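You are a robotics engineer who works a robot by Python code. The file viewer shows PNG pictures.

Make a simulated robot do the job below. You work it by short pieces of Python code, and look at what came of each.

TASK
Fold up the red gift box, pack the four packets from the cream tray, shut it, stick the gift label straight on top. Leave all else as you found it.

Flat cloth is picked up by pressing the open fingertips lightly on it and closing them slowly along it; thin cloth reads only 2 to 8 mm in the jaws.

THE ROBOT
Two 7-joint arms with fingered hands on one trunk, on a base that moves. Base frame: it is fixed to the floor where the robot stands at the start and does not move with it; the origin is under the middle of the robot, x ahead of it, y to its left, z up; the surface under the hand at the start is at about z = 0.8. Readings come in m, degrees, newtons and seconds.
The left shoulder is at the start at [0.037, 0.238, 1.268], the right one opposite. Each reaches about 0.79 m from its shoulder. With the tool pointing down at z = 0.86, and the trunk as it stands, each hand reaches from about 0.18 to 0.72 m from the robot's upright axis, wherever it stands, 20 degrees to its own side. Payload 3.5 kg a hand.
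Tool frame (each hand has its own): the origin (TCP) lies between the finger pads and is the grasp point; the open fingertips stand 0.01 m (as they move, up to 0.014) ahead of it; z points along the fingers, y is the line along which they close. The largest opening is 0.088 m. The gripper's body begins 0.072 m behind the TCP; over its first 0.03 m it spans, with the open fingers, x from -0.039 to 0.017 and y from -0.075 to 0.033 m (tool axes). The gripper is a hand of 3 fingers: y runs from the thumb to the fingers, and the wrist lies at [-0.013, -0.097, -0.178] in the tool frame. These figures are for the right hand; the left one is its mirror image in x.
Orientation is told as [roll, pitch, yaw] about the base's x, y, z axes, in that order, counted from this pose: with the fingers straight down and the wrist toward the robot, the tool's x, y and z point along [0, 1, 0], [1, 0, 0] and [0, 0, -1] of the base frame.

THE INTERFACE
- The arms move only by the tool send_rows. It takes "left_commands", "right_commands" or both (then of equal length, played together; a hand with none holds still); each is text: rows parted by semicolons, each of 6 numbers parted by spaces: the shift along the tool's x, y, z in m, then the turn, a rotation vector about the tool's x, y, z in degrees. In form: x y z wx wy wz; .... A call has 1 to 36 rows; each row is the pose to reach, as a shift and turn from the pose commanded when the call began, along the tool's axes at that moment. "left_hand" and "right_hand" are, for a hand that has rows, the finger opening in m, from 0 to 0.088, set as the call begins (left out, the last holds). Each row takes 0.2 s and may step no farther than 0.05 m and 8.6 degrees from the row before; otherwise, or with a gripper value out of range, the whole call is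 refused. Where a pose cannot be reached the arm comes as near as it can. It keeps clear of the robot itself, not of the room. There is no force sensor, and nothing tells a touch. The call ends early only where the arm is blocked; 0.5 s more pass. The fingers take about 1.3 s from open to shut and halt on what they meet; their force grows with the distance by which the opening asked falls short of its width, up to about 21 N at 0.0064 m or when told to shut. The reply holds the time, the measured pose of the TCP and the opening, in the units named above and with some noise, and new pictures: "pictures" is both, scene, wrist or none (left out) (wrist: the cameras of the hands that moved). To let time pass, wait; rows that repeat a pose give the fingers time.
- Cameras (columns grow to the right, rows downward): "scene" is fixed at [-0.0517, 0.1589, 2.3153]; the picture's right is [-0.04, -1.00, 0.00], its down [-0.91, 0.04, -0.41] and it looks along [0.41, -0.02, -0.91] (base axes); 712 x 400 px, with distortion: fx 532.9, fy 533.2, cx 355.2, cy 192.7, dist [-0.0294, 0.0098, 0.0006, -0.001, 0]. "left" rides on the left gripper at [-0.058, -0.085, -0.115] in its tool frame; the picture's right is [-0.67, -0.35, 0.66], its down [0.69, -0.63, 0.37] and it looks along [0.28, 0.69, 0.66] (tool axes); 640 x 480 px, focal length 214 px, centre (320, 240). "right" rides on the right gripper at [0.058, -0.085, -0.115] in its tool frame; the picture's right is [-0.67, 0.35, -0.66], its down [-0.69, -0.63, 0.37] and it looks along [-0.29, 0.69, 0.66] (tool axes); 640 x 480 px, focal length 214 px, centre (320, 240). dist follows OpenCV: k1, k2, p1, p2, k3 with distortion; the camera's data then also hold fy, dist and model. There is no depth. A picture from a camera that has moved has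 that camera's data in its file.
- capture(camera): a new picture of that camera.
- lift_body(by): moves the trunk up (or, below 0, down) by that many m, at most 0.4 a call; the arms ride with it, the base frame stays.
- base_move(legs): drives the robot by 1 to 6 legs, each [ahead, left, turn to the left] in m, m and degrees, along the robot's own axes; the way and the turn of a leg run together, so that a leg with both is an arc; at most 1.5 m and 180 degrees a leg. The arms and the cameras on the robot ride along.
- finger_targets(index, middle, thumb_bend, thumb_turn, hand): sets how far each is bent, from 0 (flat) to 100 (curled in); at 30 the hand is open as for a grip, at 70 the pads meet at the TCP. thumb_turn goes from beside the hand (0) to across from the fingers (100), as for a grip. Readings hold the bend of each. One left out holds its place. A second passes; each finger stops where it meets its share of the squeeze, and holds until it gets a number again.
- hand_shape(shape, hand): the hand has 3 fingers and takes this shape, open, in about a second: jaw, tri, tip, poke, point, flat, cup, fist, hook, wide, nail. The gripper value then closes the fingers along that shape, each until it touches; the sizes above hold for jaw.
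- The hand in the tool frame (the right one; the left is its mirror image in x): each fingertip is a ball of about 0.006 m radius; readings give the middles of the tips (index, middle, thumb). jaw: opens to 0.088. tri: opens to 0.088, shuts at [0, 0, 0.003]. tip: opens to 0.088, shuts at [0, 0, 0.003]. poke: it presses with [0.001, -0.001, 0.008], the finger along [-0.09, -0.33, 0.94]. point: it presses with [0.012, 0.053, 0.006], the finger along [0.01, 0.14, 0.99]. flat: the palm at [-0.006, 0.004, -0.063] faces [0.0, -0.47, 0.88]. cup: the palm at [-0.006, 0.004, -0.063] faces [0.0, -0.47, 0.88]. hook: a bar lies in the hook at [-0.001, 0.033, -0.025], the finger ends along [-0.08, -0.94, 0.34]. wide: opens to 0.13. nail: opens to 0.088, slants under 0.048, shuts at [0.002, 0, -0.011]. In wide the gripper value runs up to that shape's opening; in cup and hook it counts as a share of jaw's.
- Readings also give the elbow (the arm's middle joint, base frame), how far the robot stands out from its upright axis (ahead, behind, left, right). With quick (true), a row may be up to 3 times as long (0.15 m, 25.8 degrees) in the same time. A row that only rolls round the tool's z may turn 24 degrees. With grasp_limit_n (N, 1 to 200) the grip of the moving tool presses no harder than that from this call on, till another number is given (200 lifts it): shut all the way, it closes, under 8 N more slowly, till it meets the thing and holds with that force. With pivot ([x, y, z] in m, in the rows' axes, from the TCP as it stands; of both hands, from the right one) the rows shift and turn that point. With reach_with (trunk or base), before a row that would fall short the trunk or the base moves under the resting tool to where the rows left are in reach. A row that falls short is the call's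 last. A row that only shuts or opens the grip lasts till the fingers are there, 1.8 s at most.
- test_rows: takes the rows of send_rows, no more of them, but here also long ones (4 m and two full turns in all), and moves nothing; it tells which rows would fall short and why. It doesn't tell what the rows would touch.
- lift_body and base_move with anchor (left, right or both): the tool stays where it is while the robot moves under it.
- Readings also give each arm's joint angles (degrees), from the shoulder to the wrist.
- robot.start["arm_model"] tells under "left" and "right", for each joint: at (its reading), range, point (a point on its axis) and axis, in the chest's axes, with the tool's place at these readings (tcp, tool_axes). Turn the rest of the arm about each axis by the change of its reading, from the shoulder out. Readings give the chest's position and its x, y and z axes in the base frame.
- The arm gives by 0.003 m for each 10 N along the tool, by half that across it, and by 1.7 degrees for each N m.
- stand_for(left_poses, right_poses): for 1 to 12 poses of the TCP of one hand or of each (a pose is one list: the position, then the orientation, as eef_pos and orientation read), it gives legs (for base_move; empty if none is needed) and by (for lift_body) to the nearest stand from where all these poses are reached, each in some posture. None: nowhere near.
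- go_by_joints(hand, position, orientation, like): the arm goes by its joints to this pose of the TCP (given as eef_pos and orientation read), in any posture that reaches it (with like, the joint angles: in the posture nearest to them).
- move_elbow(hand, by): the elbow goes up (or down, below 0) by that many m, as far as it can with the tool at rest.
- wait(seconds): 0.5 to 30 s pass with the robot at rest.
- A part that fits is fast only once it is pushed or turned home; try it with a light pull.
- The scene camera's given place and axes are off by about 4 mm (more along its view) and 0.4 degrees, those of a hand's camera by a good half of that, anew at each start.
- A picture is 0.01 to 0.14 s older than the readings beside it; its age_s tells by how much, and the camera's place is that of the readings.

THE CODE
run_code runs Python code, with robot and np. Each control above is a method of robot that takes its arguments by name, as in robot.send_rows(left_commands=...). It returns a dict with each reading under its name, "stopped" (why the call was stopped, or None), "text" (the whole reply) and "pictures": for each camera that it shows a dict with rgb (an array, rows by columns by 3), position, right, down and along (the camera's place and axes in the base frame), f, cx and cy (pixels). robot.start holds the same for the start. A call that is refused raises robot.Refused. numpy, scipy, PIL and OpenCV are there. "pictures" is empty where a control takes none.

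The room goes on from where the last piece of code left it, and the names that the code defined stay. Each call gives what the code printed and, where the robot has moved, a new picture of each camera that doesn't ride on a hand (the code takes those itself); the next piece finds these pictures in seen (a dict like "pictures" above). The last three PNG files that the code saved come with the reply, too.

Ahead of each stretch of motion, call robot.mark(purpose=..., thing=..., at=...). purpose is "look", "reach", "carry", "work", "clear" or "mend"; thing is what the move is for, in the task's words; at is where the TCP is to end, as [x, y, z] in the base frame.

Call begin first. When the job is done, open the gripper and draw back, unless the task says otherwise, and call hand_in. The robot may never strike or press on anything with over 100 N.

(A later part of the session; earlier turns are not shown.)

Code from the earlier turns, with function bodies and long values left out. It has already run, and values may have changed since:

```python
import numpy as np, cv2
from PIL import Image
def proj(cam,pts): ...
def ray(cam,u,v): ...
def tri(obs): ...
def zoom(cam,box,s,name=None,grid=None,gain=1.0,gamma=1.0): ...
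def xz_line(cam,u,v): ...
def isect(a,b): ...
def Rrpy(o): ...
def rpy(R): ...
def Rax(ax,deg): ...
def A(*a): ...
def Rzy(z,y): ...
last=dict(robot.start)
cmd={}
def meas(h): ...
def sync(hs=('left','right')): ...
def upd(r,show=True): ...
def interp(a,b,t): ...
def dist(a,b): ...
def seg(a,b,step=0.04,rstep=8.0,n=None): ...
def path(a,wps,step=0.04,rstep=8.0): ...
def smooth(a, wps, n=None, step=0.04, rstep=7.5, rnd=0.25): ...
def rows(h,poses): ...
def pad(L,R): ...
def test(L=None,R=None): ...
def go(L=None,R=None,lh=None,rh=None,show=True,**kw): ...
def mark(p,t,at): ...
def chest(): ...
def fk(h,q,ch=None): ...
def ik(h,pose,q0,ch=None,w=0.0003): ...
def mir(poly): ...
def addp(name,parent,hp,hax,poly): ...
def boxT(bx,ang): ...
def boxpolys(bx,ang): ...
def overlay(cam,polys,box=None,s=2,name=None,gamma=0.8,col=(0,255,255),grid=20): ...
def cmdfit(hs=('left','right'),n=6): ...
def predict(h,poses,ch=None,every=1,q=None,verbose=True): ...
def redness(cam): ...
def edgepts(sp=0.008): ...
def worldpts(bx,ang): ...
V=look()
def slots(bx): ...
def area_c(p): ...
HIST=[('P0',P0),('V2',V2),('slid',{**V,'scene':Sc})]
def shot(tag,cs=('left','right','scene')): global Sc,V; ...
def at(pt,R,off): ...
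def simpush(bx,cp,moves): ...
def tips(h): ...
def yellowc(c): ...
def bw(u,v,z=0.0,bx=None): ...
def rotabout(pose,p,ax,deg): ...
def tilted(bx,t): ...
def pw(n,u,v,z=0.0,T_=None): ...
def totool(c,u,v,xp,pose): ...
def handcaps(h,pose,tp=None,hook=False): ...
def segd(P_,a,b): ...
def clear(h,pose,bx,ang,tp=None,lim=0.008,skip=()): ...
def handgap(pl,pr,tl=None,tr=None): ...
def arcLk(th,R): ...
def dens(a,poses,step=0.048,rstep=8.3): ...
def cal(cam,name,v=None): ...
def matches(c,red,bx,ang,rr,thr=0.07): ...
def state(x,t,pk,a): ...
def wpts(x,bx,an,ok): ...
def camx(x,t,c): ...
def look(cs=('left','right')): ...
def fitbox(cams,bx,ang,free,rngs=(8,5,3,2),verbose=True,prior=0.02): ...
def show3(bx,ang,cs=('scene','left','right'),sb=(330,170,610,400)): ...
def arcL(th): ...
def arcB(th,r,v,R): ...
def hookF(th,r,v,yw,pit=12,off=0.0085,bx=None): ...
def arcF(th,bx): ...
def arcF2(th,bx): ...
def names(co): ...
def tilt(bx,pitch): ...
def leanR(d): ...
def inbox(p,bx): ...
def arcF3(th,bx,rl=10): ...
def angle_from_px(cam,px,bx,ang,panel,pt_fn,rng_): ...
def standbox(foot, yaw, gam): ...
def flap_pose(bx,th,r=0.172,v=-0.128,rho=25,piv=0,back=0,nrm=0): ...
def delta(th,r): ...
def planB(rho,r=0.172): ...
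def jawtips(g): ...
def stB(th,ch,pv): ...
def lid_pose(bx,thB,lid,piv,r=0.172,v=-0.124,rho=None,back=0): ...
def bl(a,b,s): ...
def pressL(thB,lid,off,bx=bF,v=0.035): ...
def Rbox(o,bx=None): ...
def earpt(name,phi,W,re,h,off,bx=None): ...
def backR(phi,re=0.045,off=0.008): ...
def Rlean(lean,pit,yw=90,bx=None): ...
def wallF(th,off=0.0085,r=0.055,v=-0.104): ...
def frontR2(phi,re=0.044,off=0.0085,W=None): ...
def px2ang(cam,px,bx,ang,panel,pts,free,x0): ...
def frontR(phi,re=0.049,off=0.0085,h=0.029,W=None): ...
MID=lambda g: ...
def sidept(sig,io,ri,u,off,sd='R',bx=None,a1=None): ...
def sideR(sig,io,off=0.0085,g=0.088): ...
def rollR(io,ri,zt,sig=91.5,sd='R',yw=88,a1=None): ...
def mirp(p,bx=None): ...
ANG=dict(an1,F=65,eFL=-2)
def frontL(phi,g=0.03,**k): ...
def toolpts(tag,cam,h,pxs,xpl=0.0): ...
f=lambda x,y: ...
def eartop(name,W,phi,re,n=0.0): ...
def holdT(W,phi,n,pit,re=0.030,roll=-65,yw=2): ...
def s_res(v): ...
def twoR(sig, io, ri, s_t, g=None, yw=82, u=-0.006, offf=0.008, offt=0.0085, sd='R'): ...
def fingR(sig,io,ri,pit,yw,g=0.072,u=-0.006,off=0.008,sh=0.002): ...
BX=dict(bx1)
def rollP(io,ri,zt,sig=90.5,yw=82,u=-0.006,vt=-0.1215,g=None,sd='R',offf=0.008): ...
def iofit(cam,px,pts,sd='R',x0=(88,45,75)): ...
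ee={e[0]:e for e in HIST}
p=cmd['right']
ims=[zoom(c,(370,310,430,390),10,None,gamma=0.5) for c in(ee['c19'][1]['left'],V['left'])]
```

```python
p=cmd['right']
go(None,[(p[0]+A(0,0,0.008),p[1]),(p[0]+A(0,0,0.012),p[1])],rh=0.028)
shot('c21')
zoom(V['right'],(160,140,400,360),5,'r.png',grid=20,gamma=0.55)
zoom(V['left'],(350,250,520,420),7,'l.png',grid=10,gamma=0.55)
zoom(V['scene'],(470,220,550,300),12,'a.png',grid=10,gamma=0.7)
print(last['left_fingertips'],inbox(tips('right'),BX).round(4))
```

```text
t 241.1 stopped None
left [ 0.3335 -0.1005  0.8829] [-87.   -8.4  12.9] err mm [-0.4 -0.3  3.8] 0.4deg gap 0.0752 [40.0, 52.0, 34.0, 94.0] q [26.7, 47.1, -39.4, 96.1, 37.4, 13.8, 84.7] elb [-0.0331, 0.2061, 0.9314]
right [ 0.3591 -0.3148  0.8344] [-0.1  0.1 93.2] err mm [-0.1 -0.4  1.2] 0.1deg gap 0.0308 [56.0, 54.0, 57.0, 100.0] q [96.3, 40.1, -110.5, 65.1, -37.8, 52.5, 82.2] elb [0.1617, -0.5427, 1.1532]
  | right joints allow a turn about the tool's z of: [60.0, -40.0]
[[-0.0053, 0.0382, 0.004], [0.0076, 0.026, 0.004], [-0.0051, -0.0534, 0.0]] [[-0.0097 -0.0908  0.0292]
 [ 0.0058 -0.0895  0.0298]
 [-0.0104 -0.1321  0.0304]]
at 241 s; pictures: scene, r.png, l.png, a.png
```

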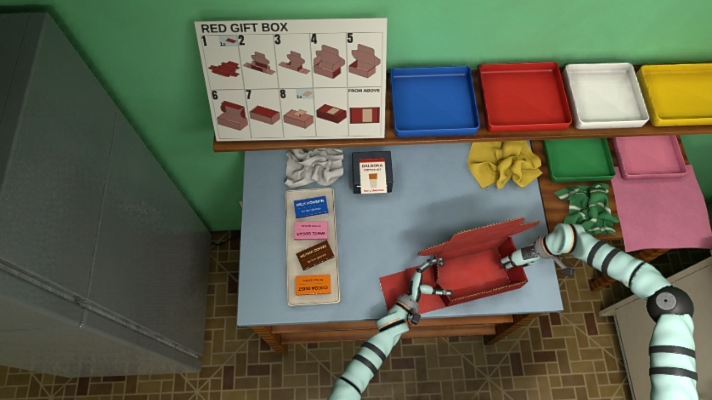

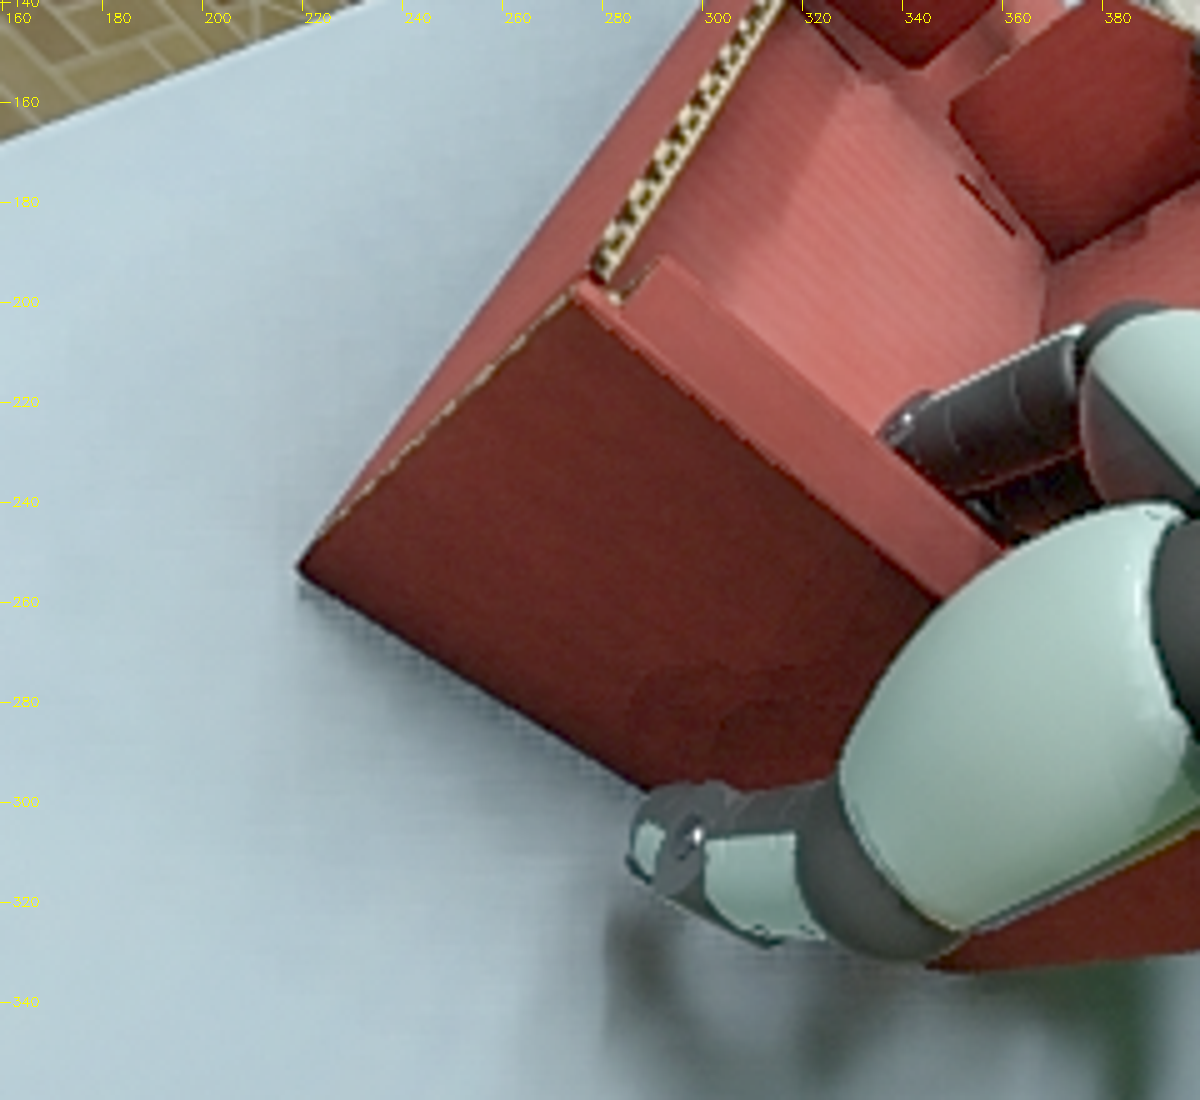

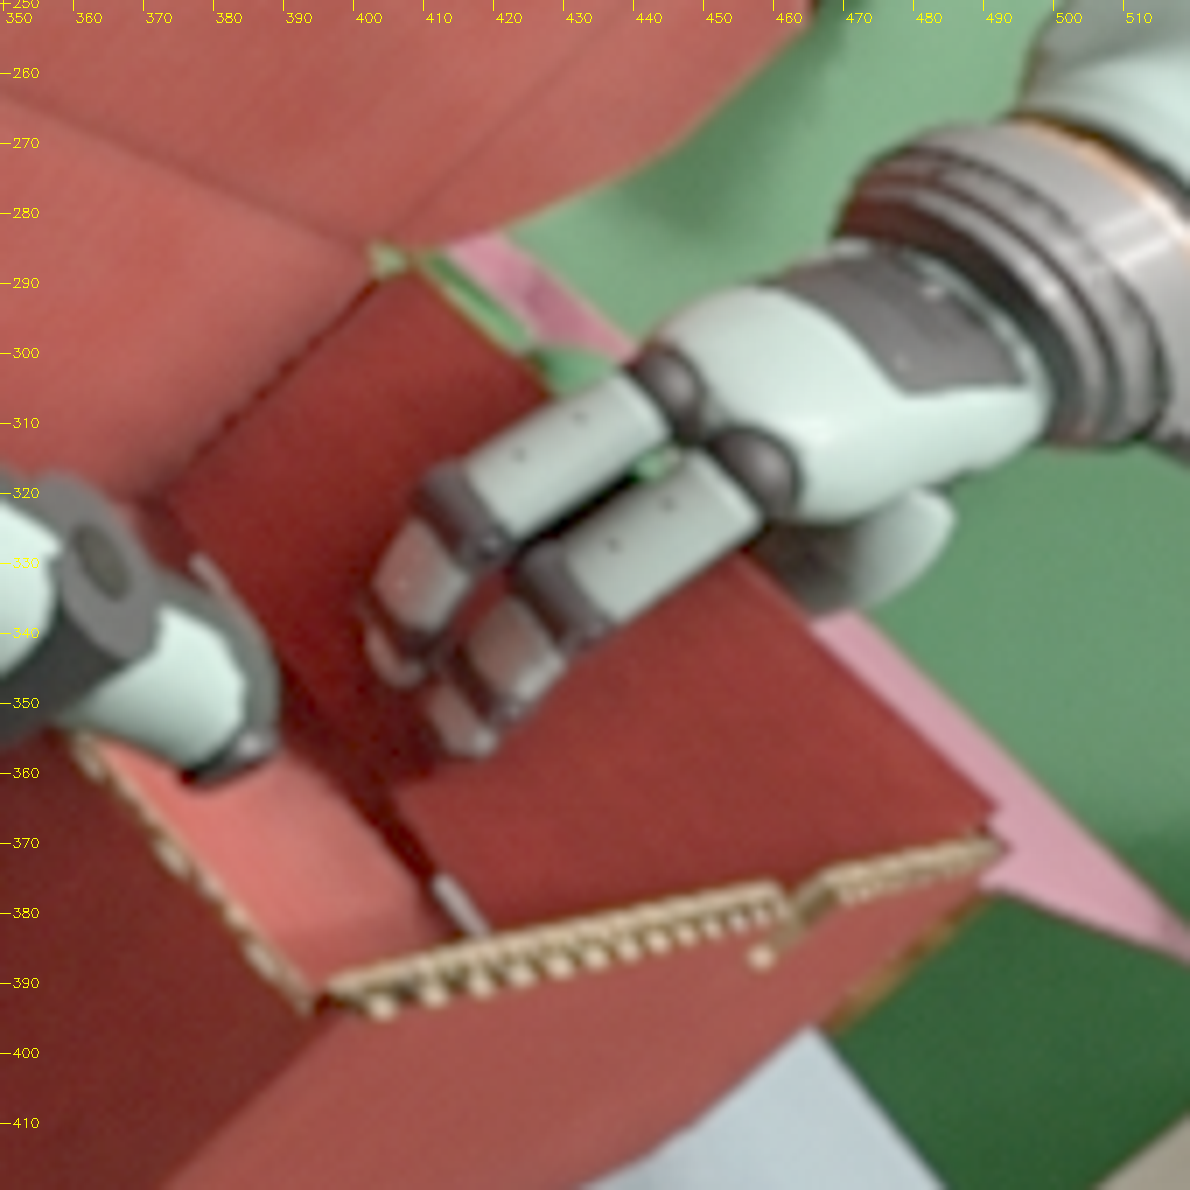

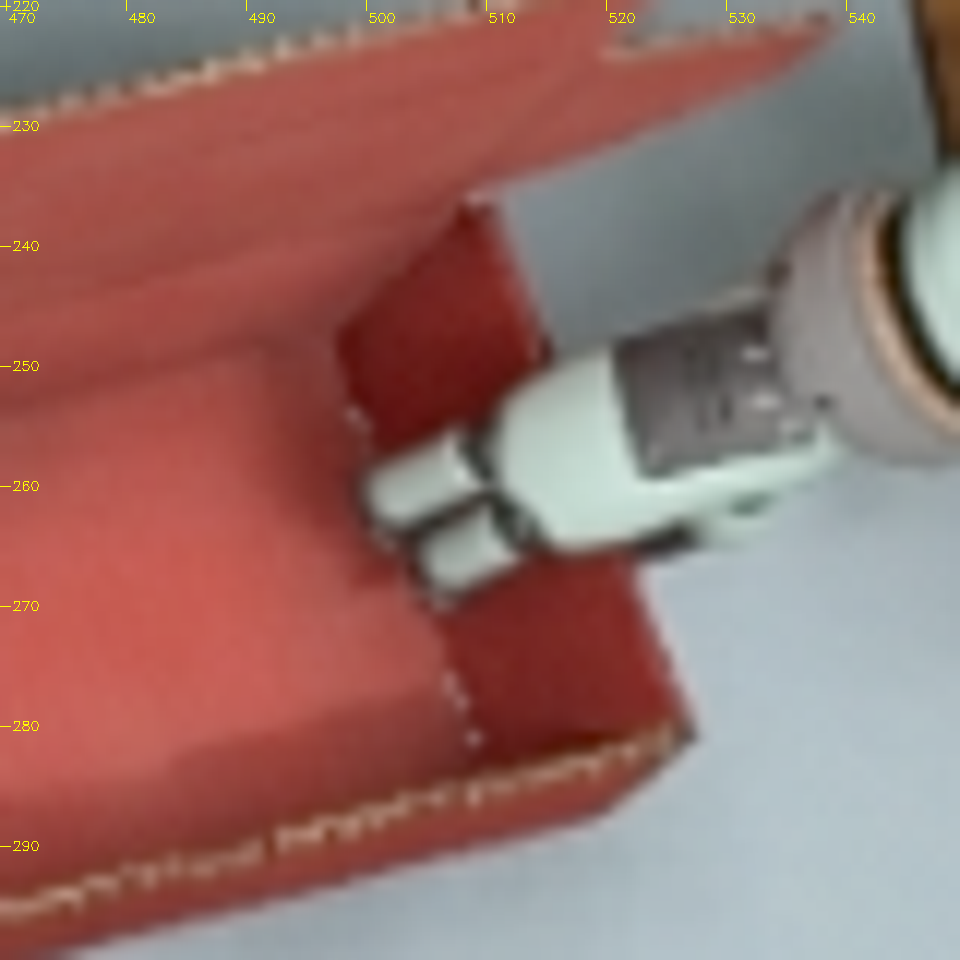

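```python
R12=Rbox([0,-12,84])
pp=[(bw(-0.006,-0.1115,z),Rbox([0,pt,84])) for z,pt in[(0.030,-5),(0.025,-10),(0.020,-12),(0.015,-12),(0.010,-12)]]
robot.mark(purpose='work',thing='red gift box: right inner wall tabs',at=[float(v) for v in pp[-1][0]])
go(None,pp,rh=0.0,grasp_limit_n=16)
shot('c22')
zoom(V['right'],(160,140,400,360),5,'r.png',grid=20,gamma=0.55)
zoom(V['left'],(350,250,520,420),7,'l.png',grid=10,gamma=0.55)
ims=[zoom(c,(370,310,430,390),10,None,gamma=0.5) for c in(ee['c19'][1]['left'],V['left'])]
Image.fromarray(np.hstack(ims)).save('a.png')
print(last['right_fingertips'],inbox(tips('right'),BX).round(4))
```

```text
t 242.6 stopped None
left [ 0.3332 -0.0992  0.8838] [-87.   -8.4  12.9] err mm [-0.7  1.   4.7] 0.4deg gap 0.0753 [40.0, 52.0, 34.0, 94.0] q [26.8, 47.1, -39.7, 95.8, 37.3, 13.9, 84.8] elb [-0.0331, 0.2061, 0.9314]
right [ 0.3624 -0.3146  0.8183] [ -0.2 -12.   95.1] err mm [ 1.7 -0.1  6.6] 0.2deg gap 0.0202 [64.0, 60.0, 65.0, 100.0] q [86.3, 39.7, -101.1, 56.5, -33.3, 60.9, 65.6] elb [0.1556, -0.5543, 1.1057]
  | right joints allow a turn about the tool's z of: [200.0, -30.0]
[[0.0048, 0.0144, 0.0021], [-0.0087, 0.0178, 0.002], [-0.0008, -0.0091, 0.0013]] [[-0.0076 -0.097   0.0175]
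 [ 0.0061 -0.0952  0.0184]
 [-0.0045 -0.1206  0.0134]]
at 243 s; pictures: scene, r.png, l.png, a.png
```

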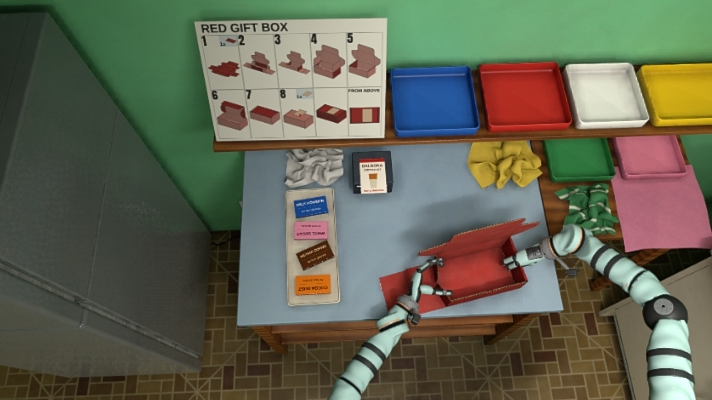

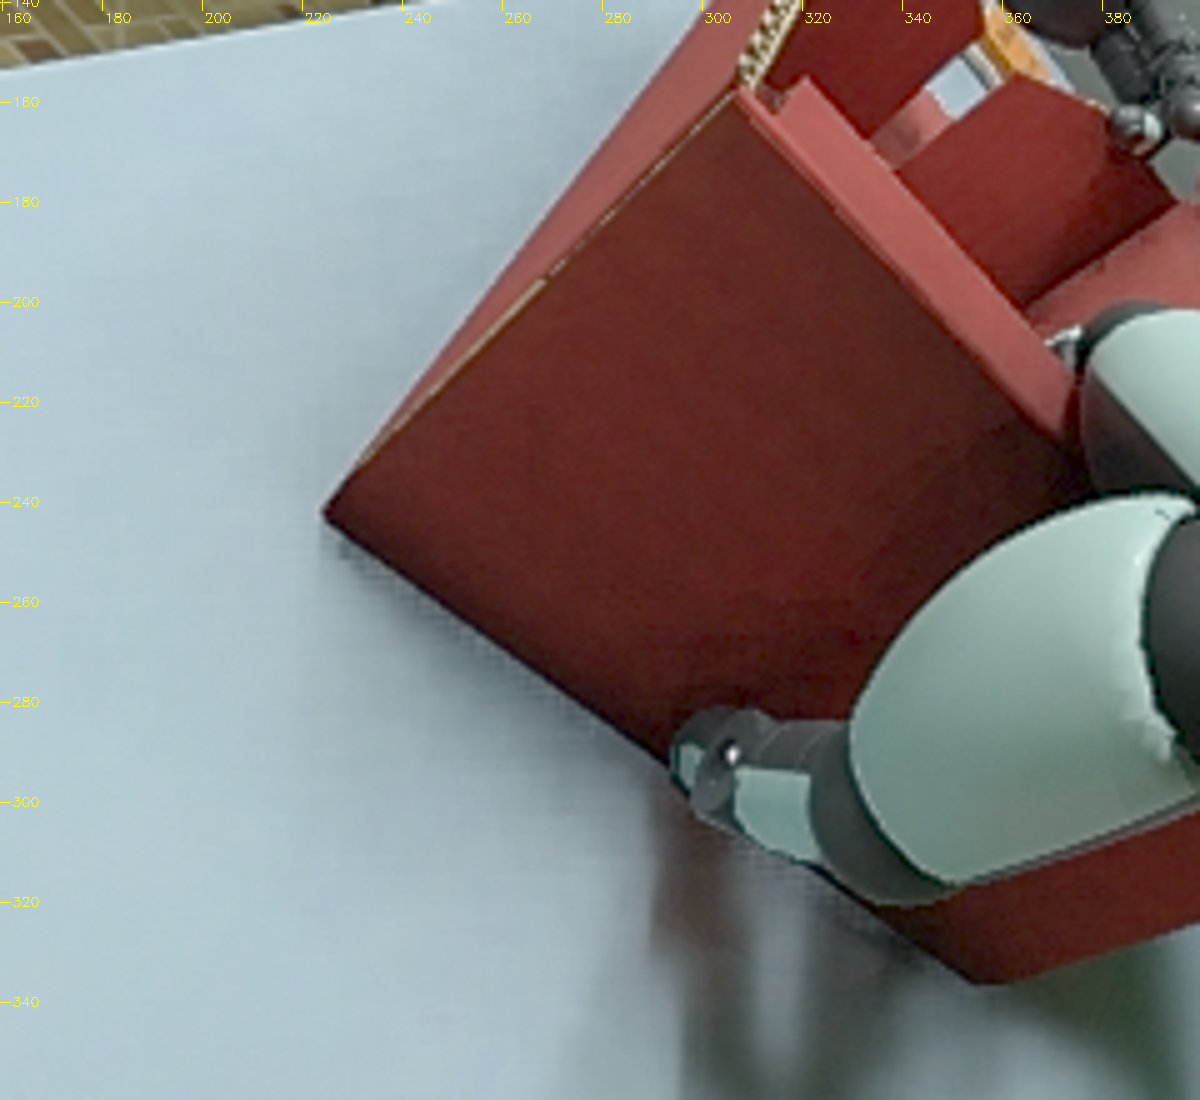

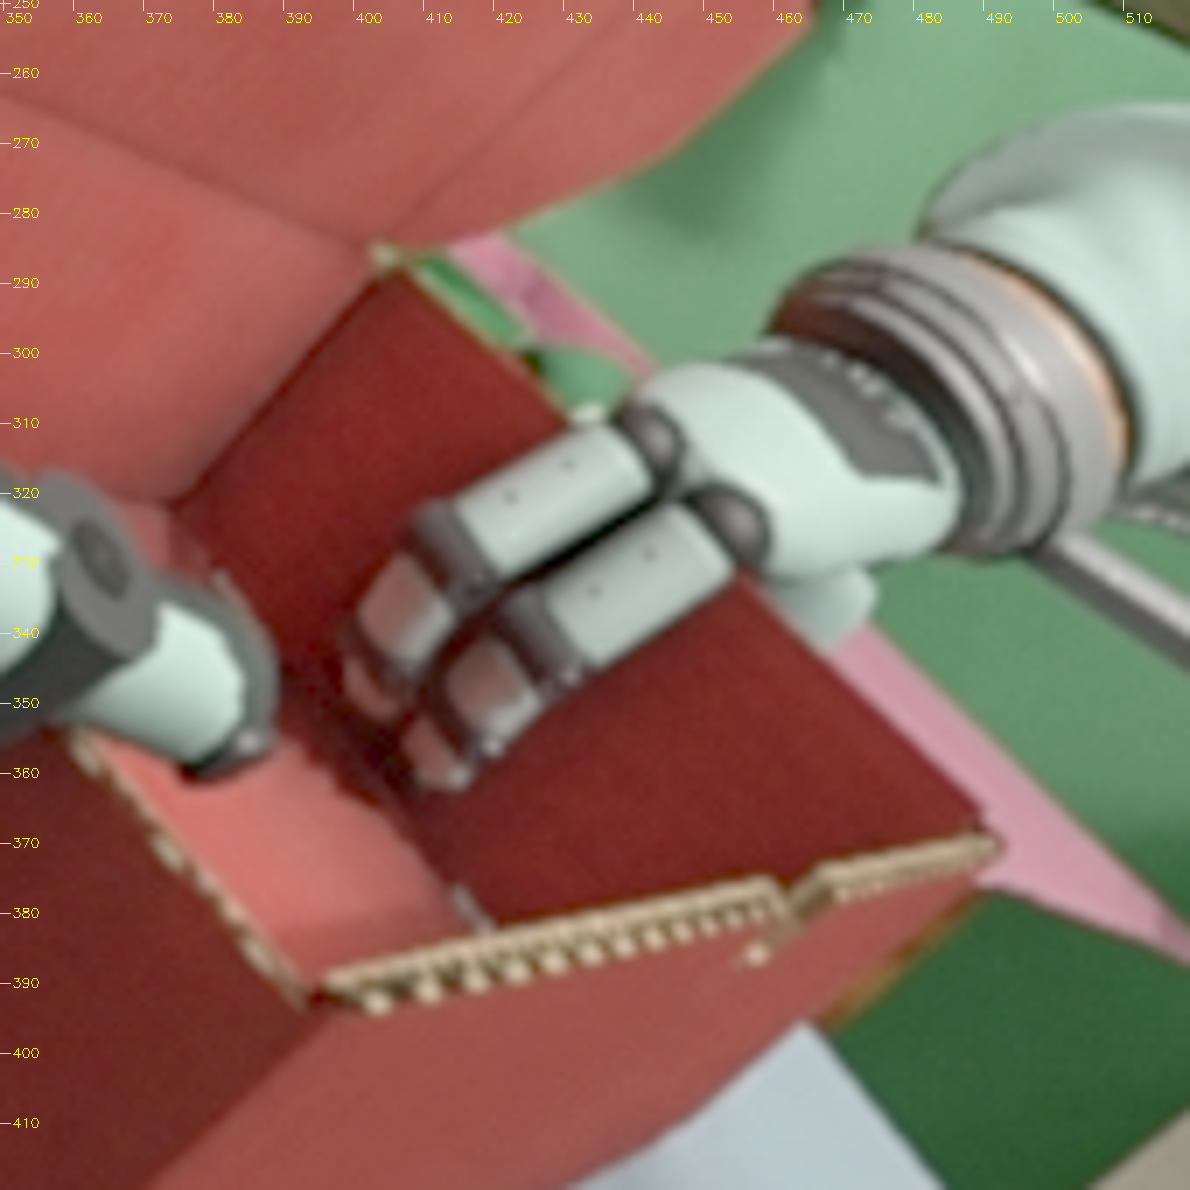

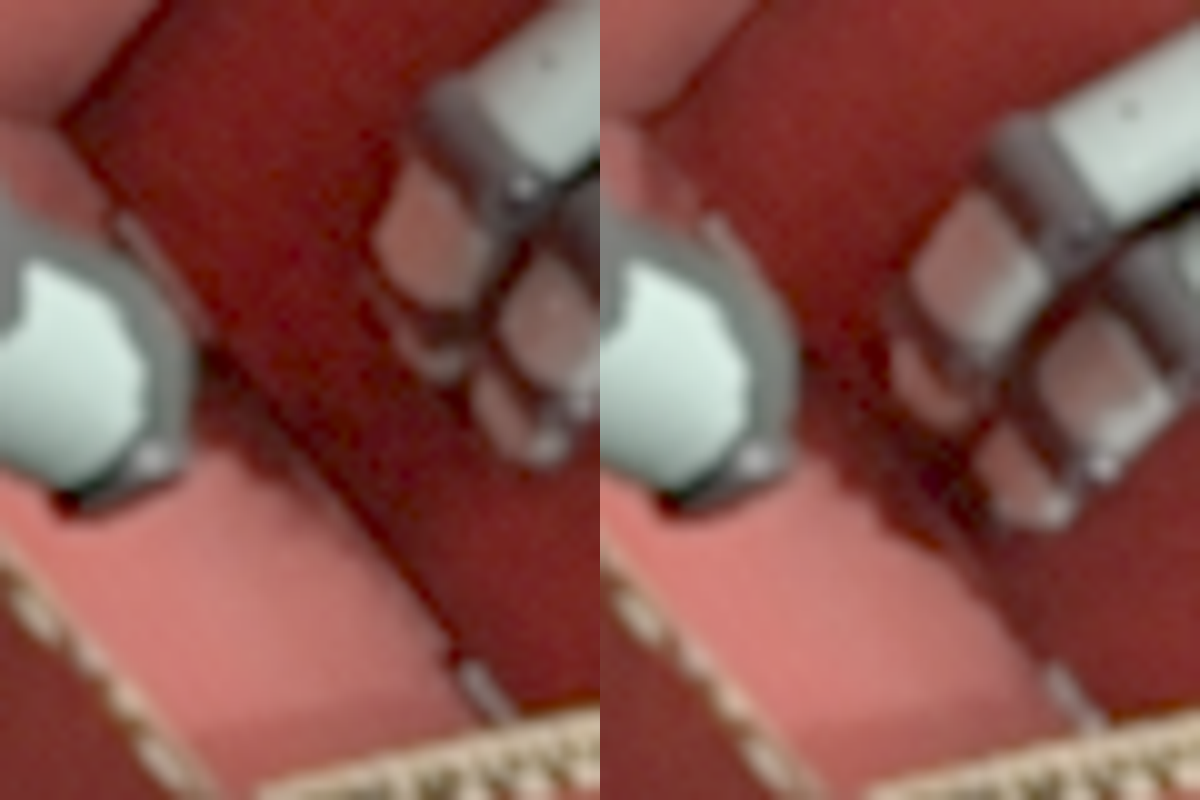

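```python
pp=[(bw(-0.006,-0.112,z),R12) for z in[0.016,0.016,0.012,0.007,0.003]]
go(None,pp,rh=0.0,grasp_limit_n=200)
shot('c23')
zoom(V['right'],(200,120,420,340),5,'r.png',grid=20,gamma=0.55)
zoom(V['left'],(350,250,520,420),7,'l.png',grid=10,gamma=0.55)
ims=[zoom(c,(370,310,430,390),10,None,gamma=0.5) for c in(ee['c19'][1]['left'],V['left'])]
Image.fromarray(np.hstack(ims)).save('a.png')
print(last['right_fingertips'],inbox(tips('right'),BX).round(4))
```

```text
t 244.2 stopped None
left [ 0.3327 -0.0991  0.8839] [-87.   -8.4  12.9] err mm [-1.2  1.1  4.8] 0.4deg gap 0.0747 [40.0, 51.0, 34.0, 95.0] q [27.0, 47.1, -39.9, 95.5, 37.3, 14.1, 84.9] elb [-0.0311, 0.209, 0.9302]
right [ 0.3621 -0.317   0.8167] [  0.  -11.2  95. ] err mm [ 1.3 -2.1 12. ] 0.8deg gap 0.0146 [70.0, 66.0, 67.0, 100.0] q [86.5, 39.4, -101.6, 56.2, -33.7, 60.7, 66.1] elb [0.1561, -0.5518, 1.1058]
  | right joints allow a turn about the tool's z of: [200.0, -20.0]
[[0.0036, 0.0099, 0.0008], [-0.0091, 0.0129, 0.0012], [0.0005, -0.0063, 0.001]] [[-0.0077 -0.1041  0.0161]
 [ 0.0053 -0.1024  0.0163]
 [-0.0063 -0.1202  0.0128]]
at 244 s; pictures: scene, r.png, l.png, a.png
```

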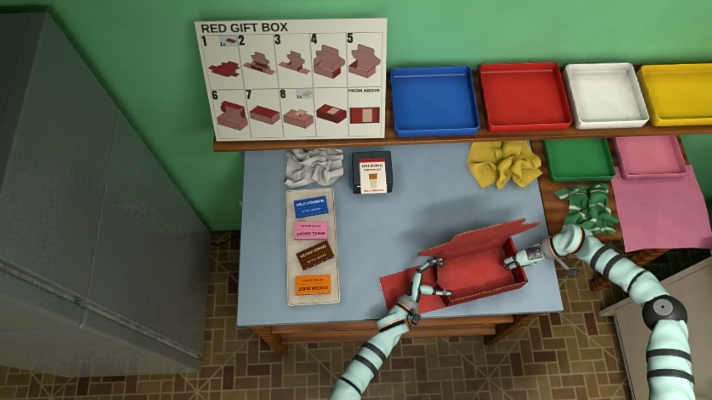

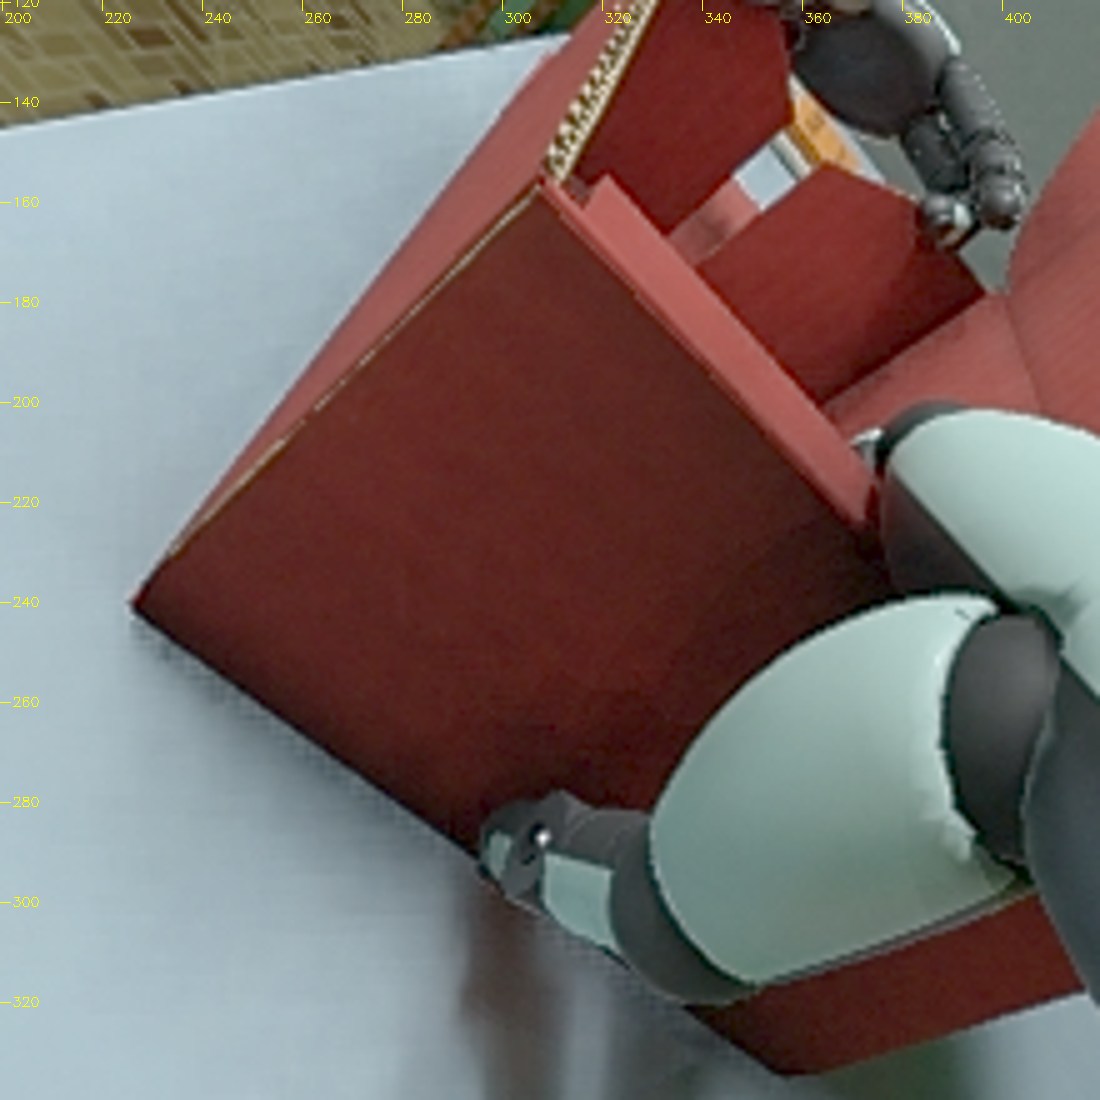

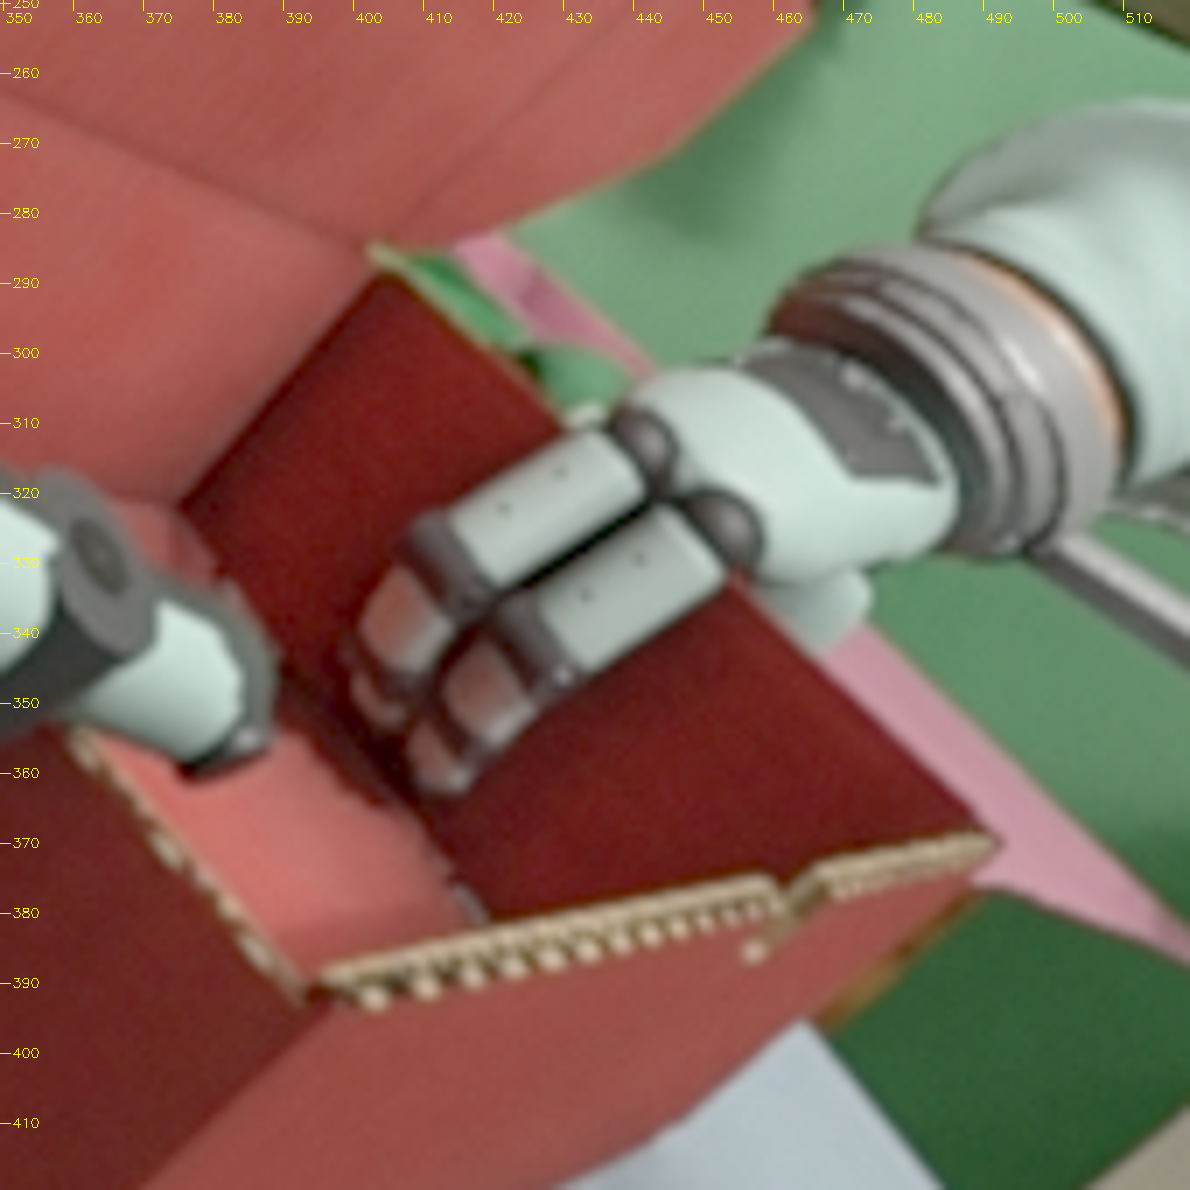

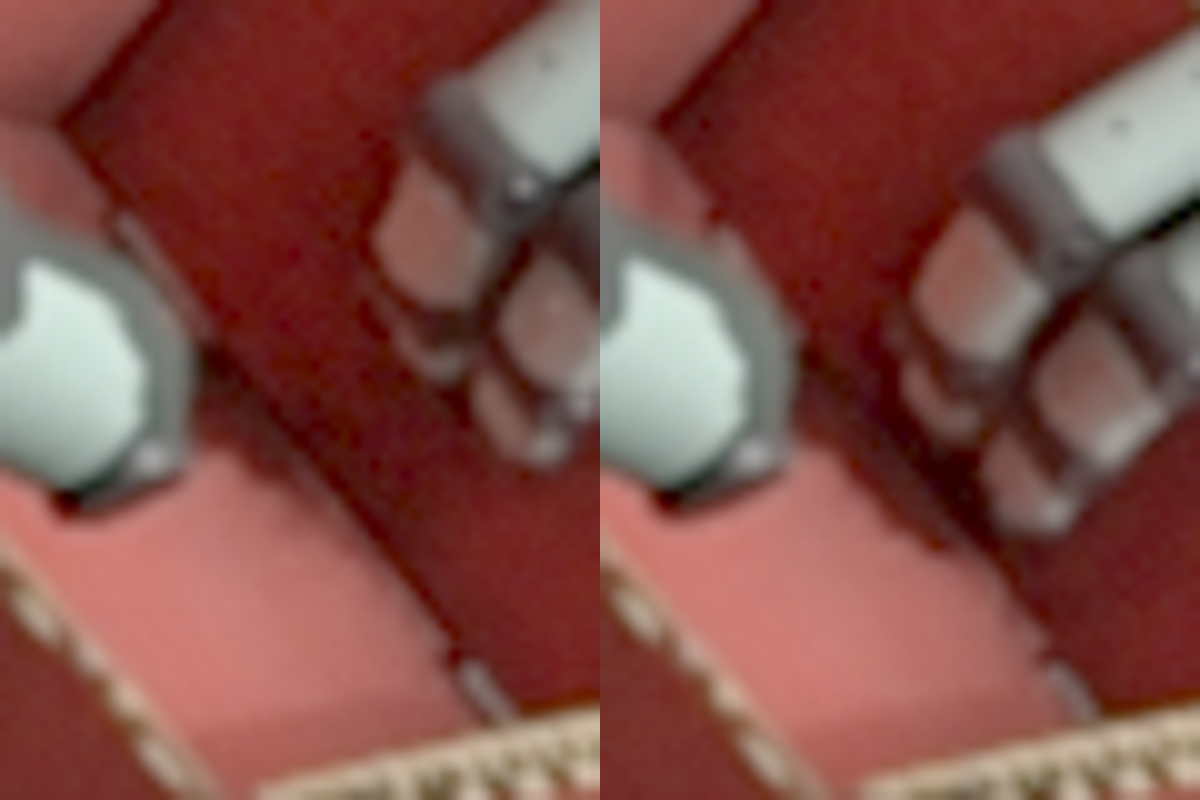

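```python
pp=[(bw(-0.006,-0.112,z),Rbox([0,pt,84])) for z,pt in[(0.010,-12),(0.020,-11),(0.030,-8)]]
go(None,pp,rh=0.028)
shot('c24')
zoom(V['right'],(200,120,420,340),5,'r.png',grid=20,gamma=0.55)
zoom(V['left'],(350,250,520,420),7,'l.png',grid=10,gamma=0.55)
zoom(V['scene'],(470,220,550,300),12,'a.png',grid=10,gamma=0.7)
print(last['right_fingertips'],inbox(tips('right'),BX).round(4))
```

```text
t 245.4 stopped None
left [ 0.3338 -0.0996  0.8829] [-87.   -8.4  12.9] err mm [-0.1  0.6  3.8] 0.4deg gap 0.0754 [40.0, 52.0, 34.0, 94.0] q [26.7, 47.1, -39.4, 96.1, 37.4, 13.7, 84.7] elb [-0.0325, 0.206, 0.9345]
right [ 0.3613 -0.3142  0.8323] [-0.3 -8.  95. ] err mm [0.5 0.7 0.6] 0.4deg gap 0.0267 [59.0, 57.0, 60.0, 100.0] q [90.4, 41.3, -103.8, 61.3, -35.2, 57.7, 71.5] elb [0.1548, -0.5601, 1.1257]
  | right joints allow a turn about the tool's z of: [190.0, -30.0]
[[0.0038, 0.0191, 0.0024], [-0.0092, 0.0209, 0.0019], [-0.0005, -0.0162, 0.0016]] [[-0.0071 -0.0918  0.0309]
 [ 0.006  -0.0915  0.0317]
 [-0.0066 -0.1271  0.0268]]
at 246 s; pictures: scene, r.png, l.png, a.png
```

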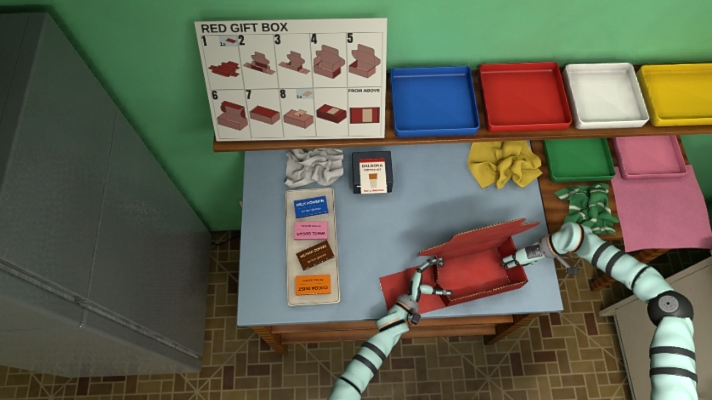

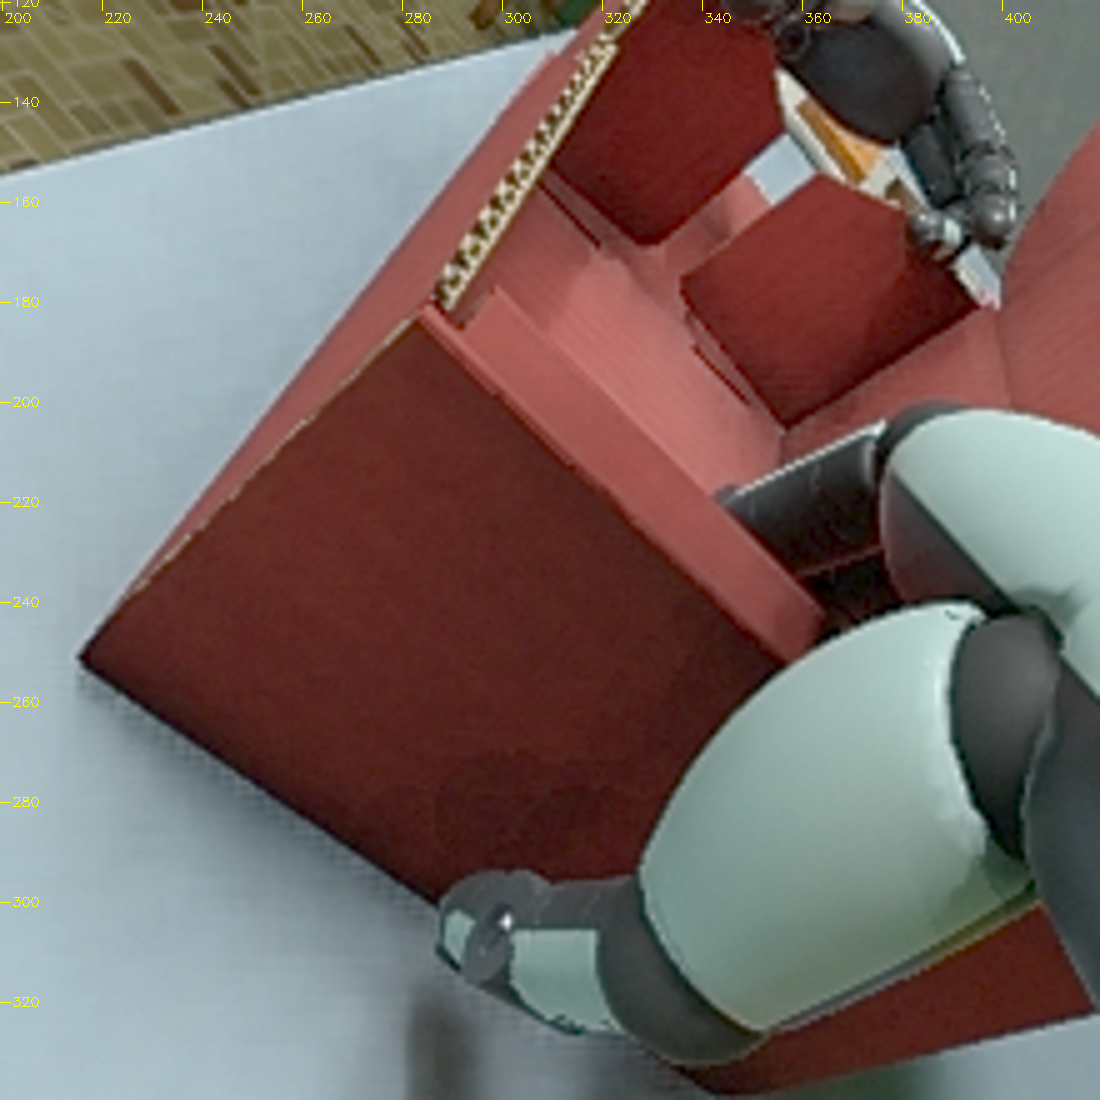

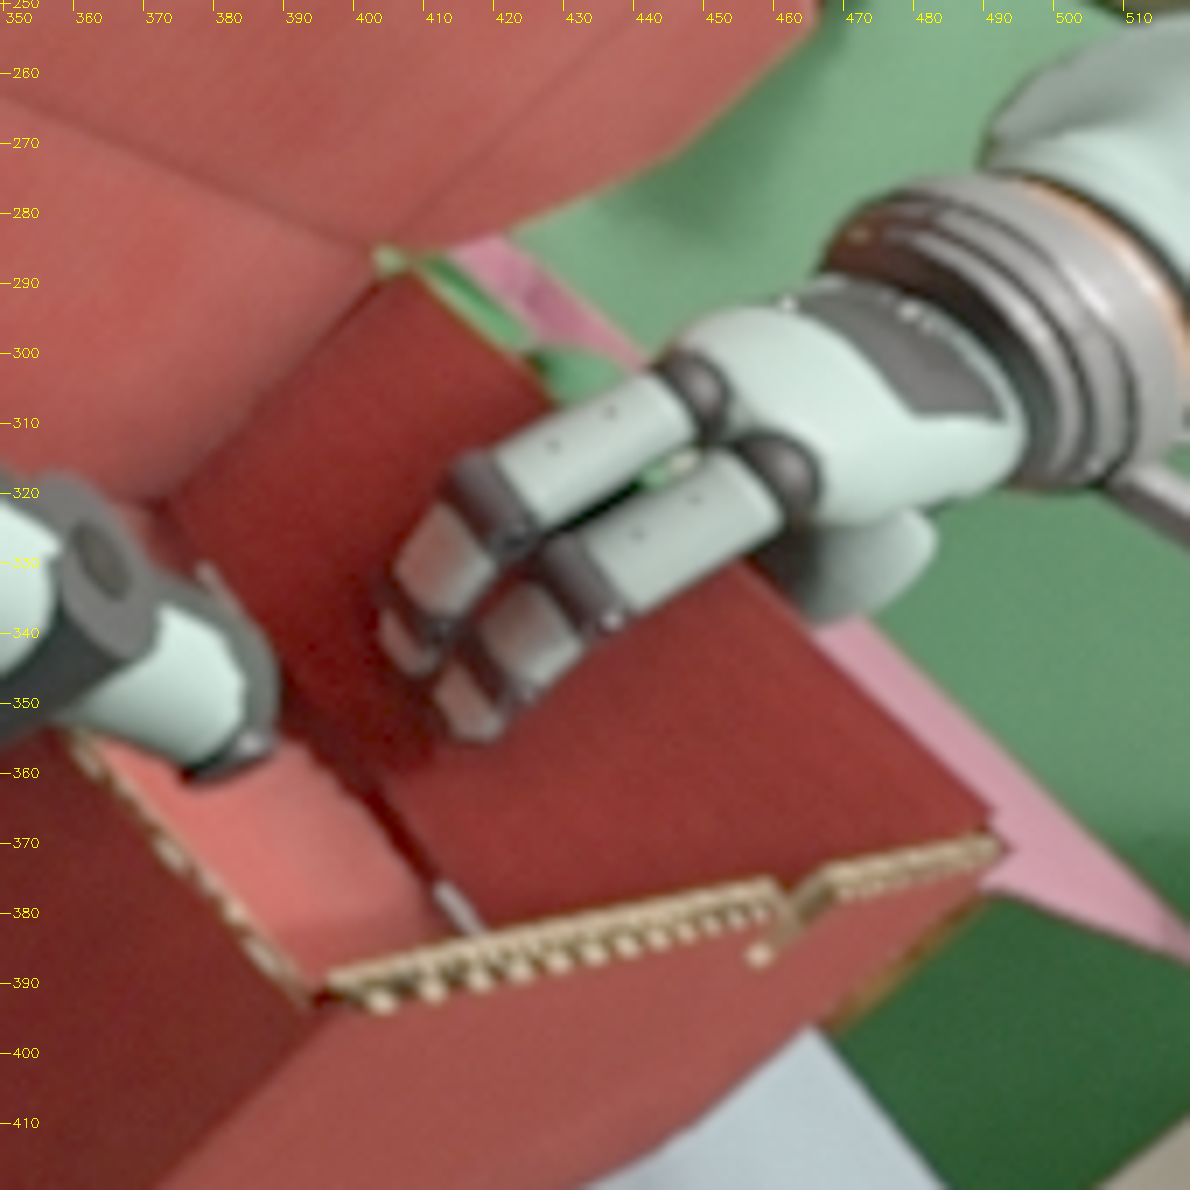

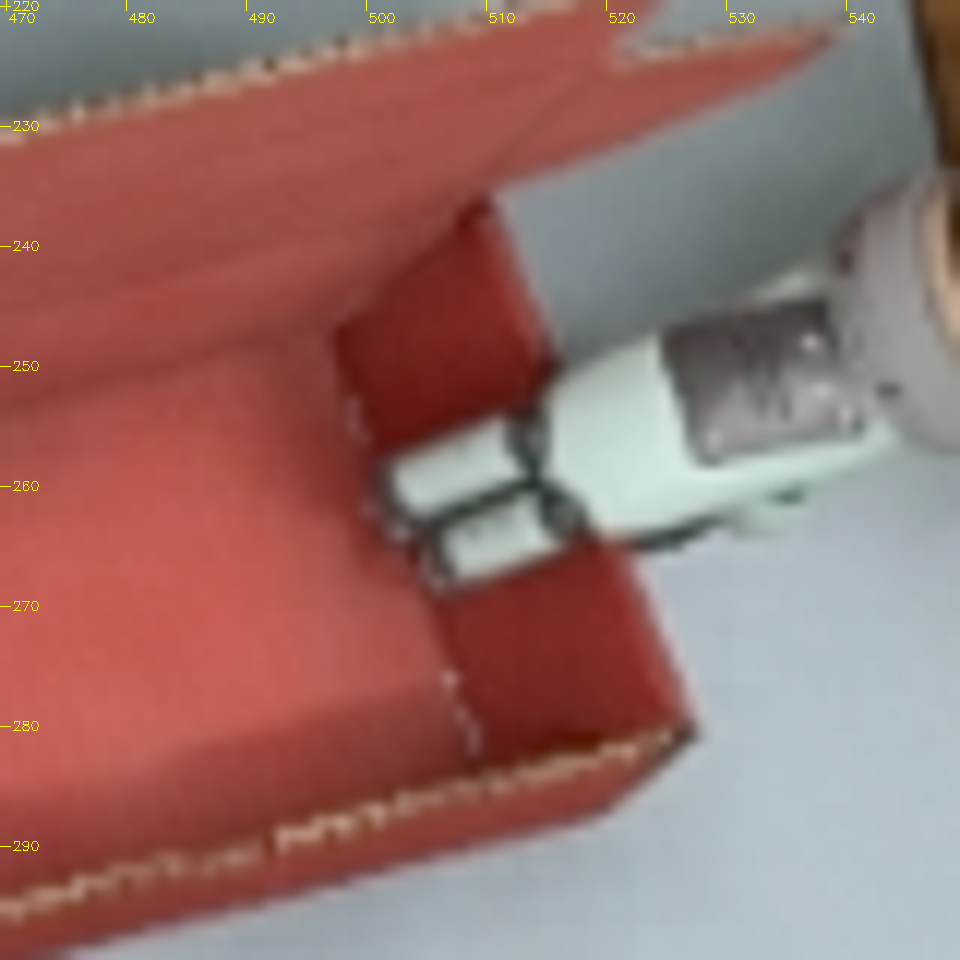

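```python
ee={e[0]:e for e in HIST}
from scipy.ndimage import map_coordinates
def samp(cam,P_):
    uv=proj(cam,P_.reshape(-1,3));return np.stack([map_coordinates(cam['rgb'][...,c].astype(float),[uv[:,1],uv[:,0]],order=3) for c in range(3)],-1).reshape(P_.shape)
def planeimg(cam,us,vs,z,bx=None):
    U,W_=np.meshgrid(us,vs,indexing='ij');Rb,t=boxT(bx or BX,{})['base']
    return samp(cam,np.stack([U,W_,np.full_like(U,z)],-1)@Rb.T+t)
us=np.arange(0.075,-0.075,-0.00025);vs=np.arange(-0.085,-0.125,-0.00025)
rowsI=[]
for cam in('scene','left'):
    ims=[]
    for t in('c13','c18','c19','c20','c22','c23','c24'):
        im=np.clip((np.clip(planeimg(ee[t][1][cam],us,vs,0.0015),0,255)/255)**0.6*255,0,255).astype(np.uint8).copy()
        for v in(-0.10,-0.11): 
            c=int((-0.085-v)/0.00025);im[::6,c]=(255,255,0)
        cv2.putText(im,t,(5,15),0,0.5,(255,255,255),1);ims+= [im,np.zeros((im.shape[0],6,3),np.uint8)]
    rowsI.append(np.hstack(ims))
Image.fromarray(np.vstack(rowsI)).save('a.png')
for t in('c13','c18','c19','c20','c22','c23','c24'):
    o=[]
    for u0,u1 in((-0.04,-0.026),(0.032,0.044)):
        pr=planeimg(ee[t][1]['scene'],np.arange(u0,u1,0.001),vs,0.0015);g=(pr[...,1]-0.35*pr[...,0]).mean(0);g=g-np.median(g);i=g[:130].argmax();o.append((round(vs[i],4),round(g[i],1)))
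    # box shift reference: right dust flap tip
    T_=boxT(BX,ANG)['dR'];pp_=np.array([[[u,v,0] for v in np.arange(-0.16,-0.185,-0.00025)] for u in np.arange(0.21,0.238,0.002)])@T_[0].T+T_[1]
    pr=samp(ee[t][1]['scene'],pp_);g=(pr[...,0]-pr[...,1]).mean(0);o.append(round(-0.16-0.00025*(g>(g[:10].mean()+g[-10:].mean())/2).sum(),4))
    print(t,o)
```

```text
c13 [(np.float64(-0.108), np.float64(47.7)), (np.float64(-0.1083), np.float64(46.7)), np.float64(-0.173)]
c18 [(np.float64(-0.0998), np.float64(20.3)), (np.float64(-0.1158), np.float64(12.7)), np.float64(-0.1725)]
c19 [(np.float64(-0.1063), np.float64(25.2)), (np.float64(-0.107), np.float64(15.8)), np.float64(-0.1725)]
c20 [(np.float64(-0.1063), np.float64(25.1)), (np.float64(-0.107), np.float64(16.9)), np.float64(-0.172)]
c22 [(np.float64(-0.1028), np.float64(7.8)), (np.float64(-0.104), np.float64(9.8)), np.float64(-0.1743)]
c23 [(np.float64(-0.106), np.float64(21.1)), (np.float64(-0.1053), np.float64(8.7)), np.float64(-0.1743)]
c24 [(np.float64(-0.0913), np.float64(22.2)), (np.float64(-0.0908), np.float64(5.4)), np.float64(-0.173)]
at 246 s; pictures: a.png
```

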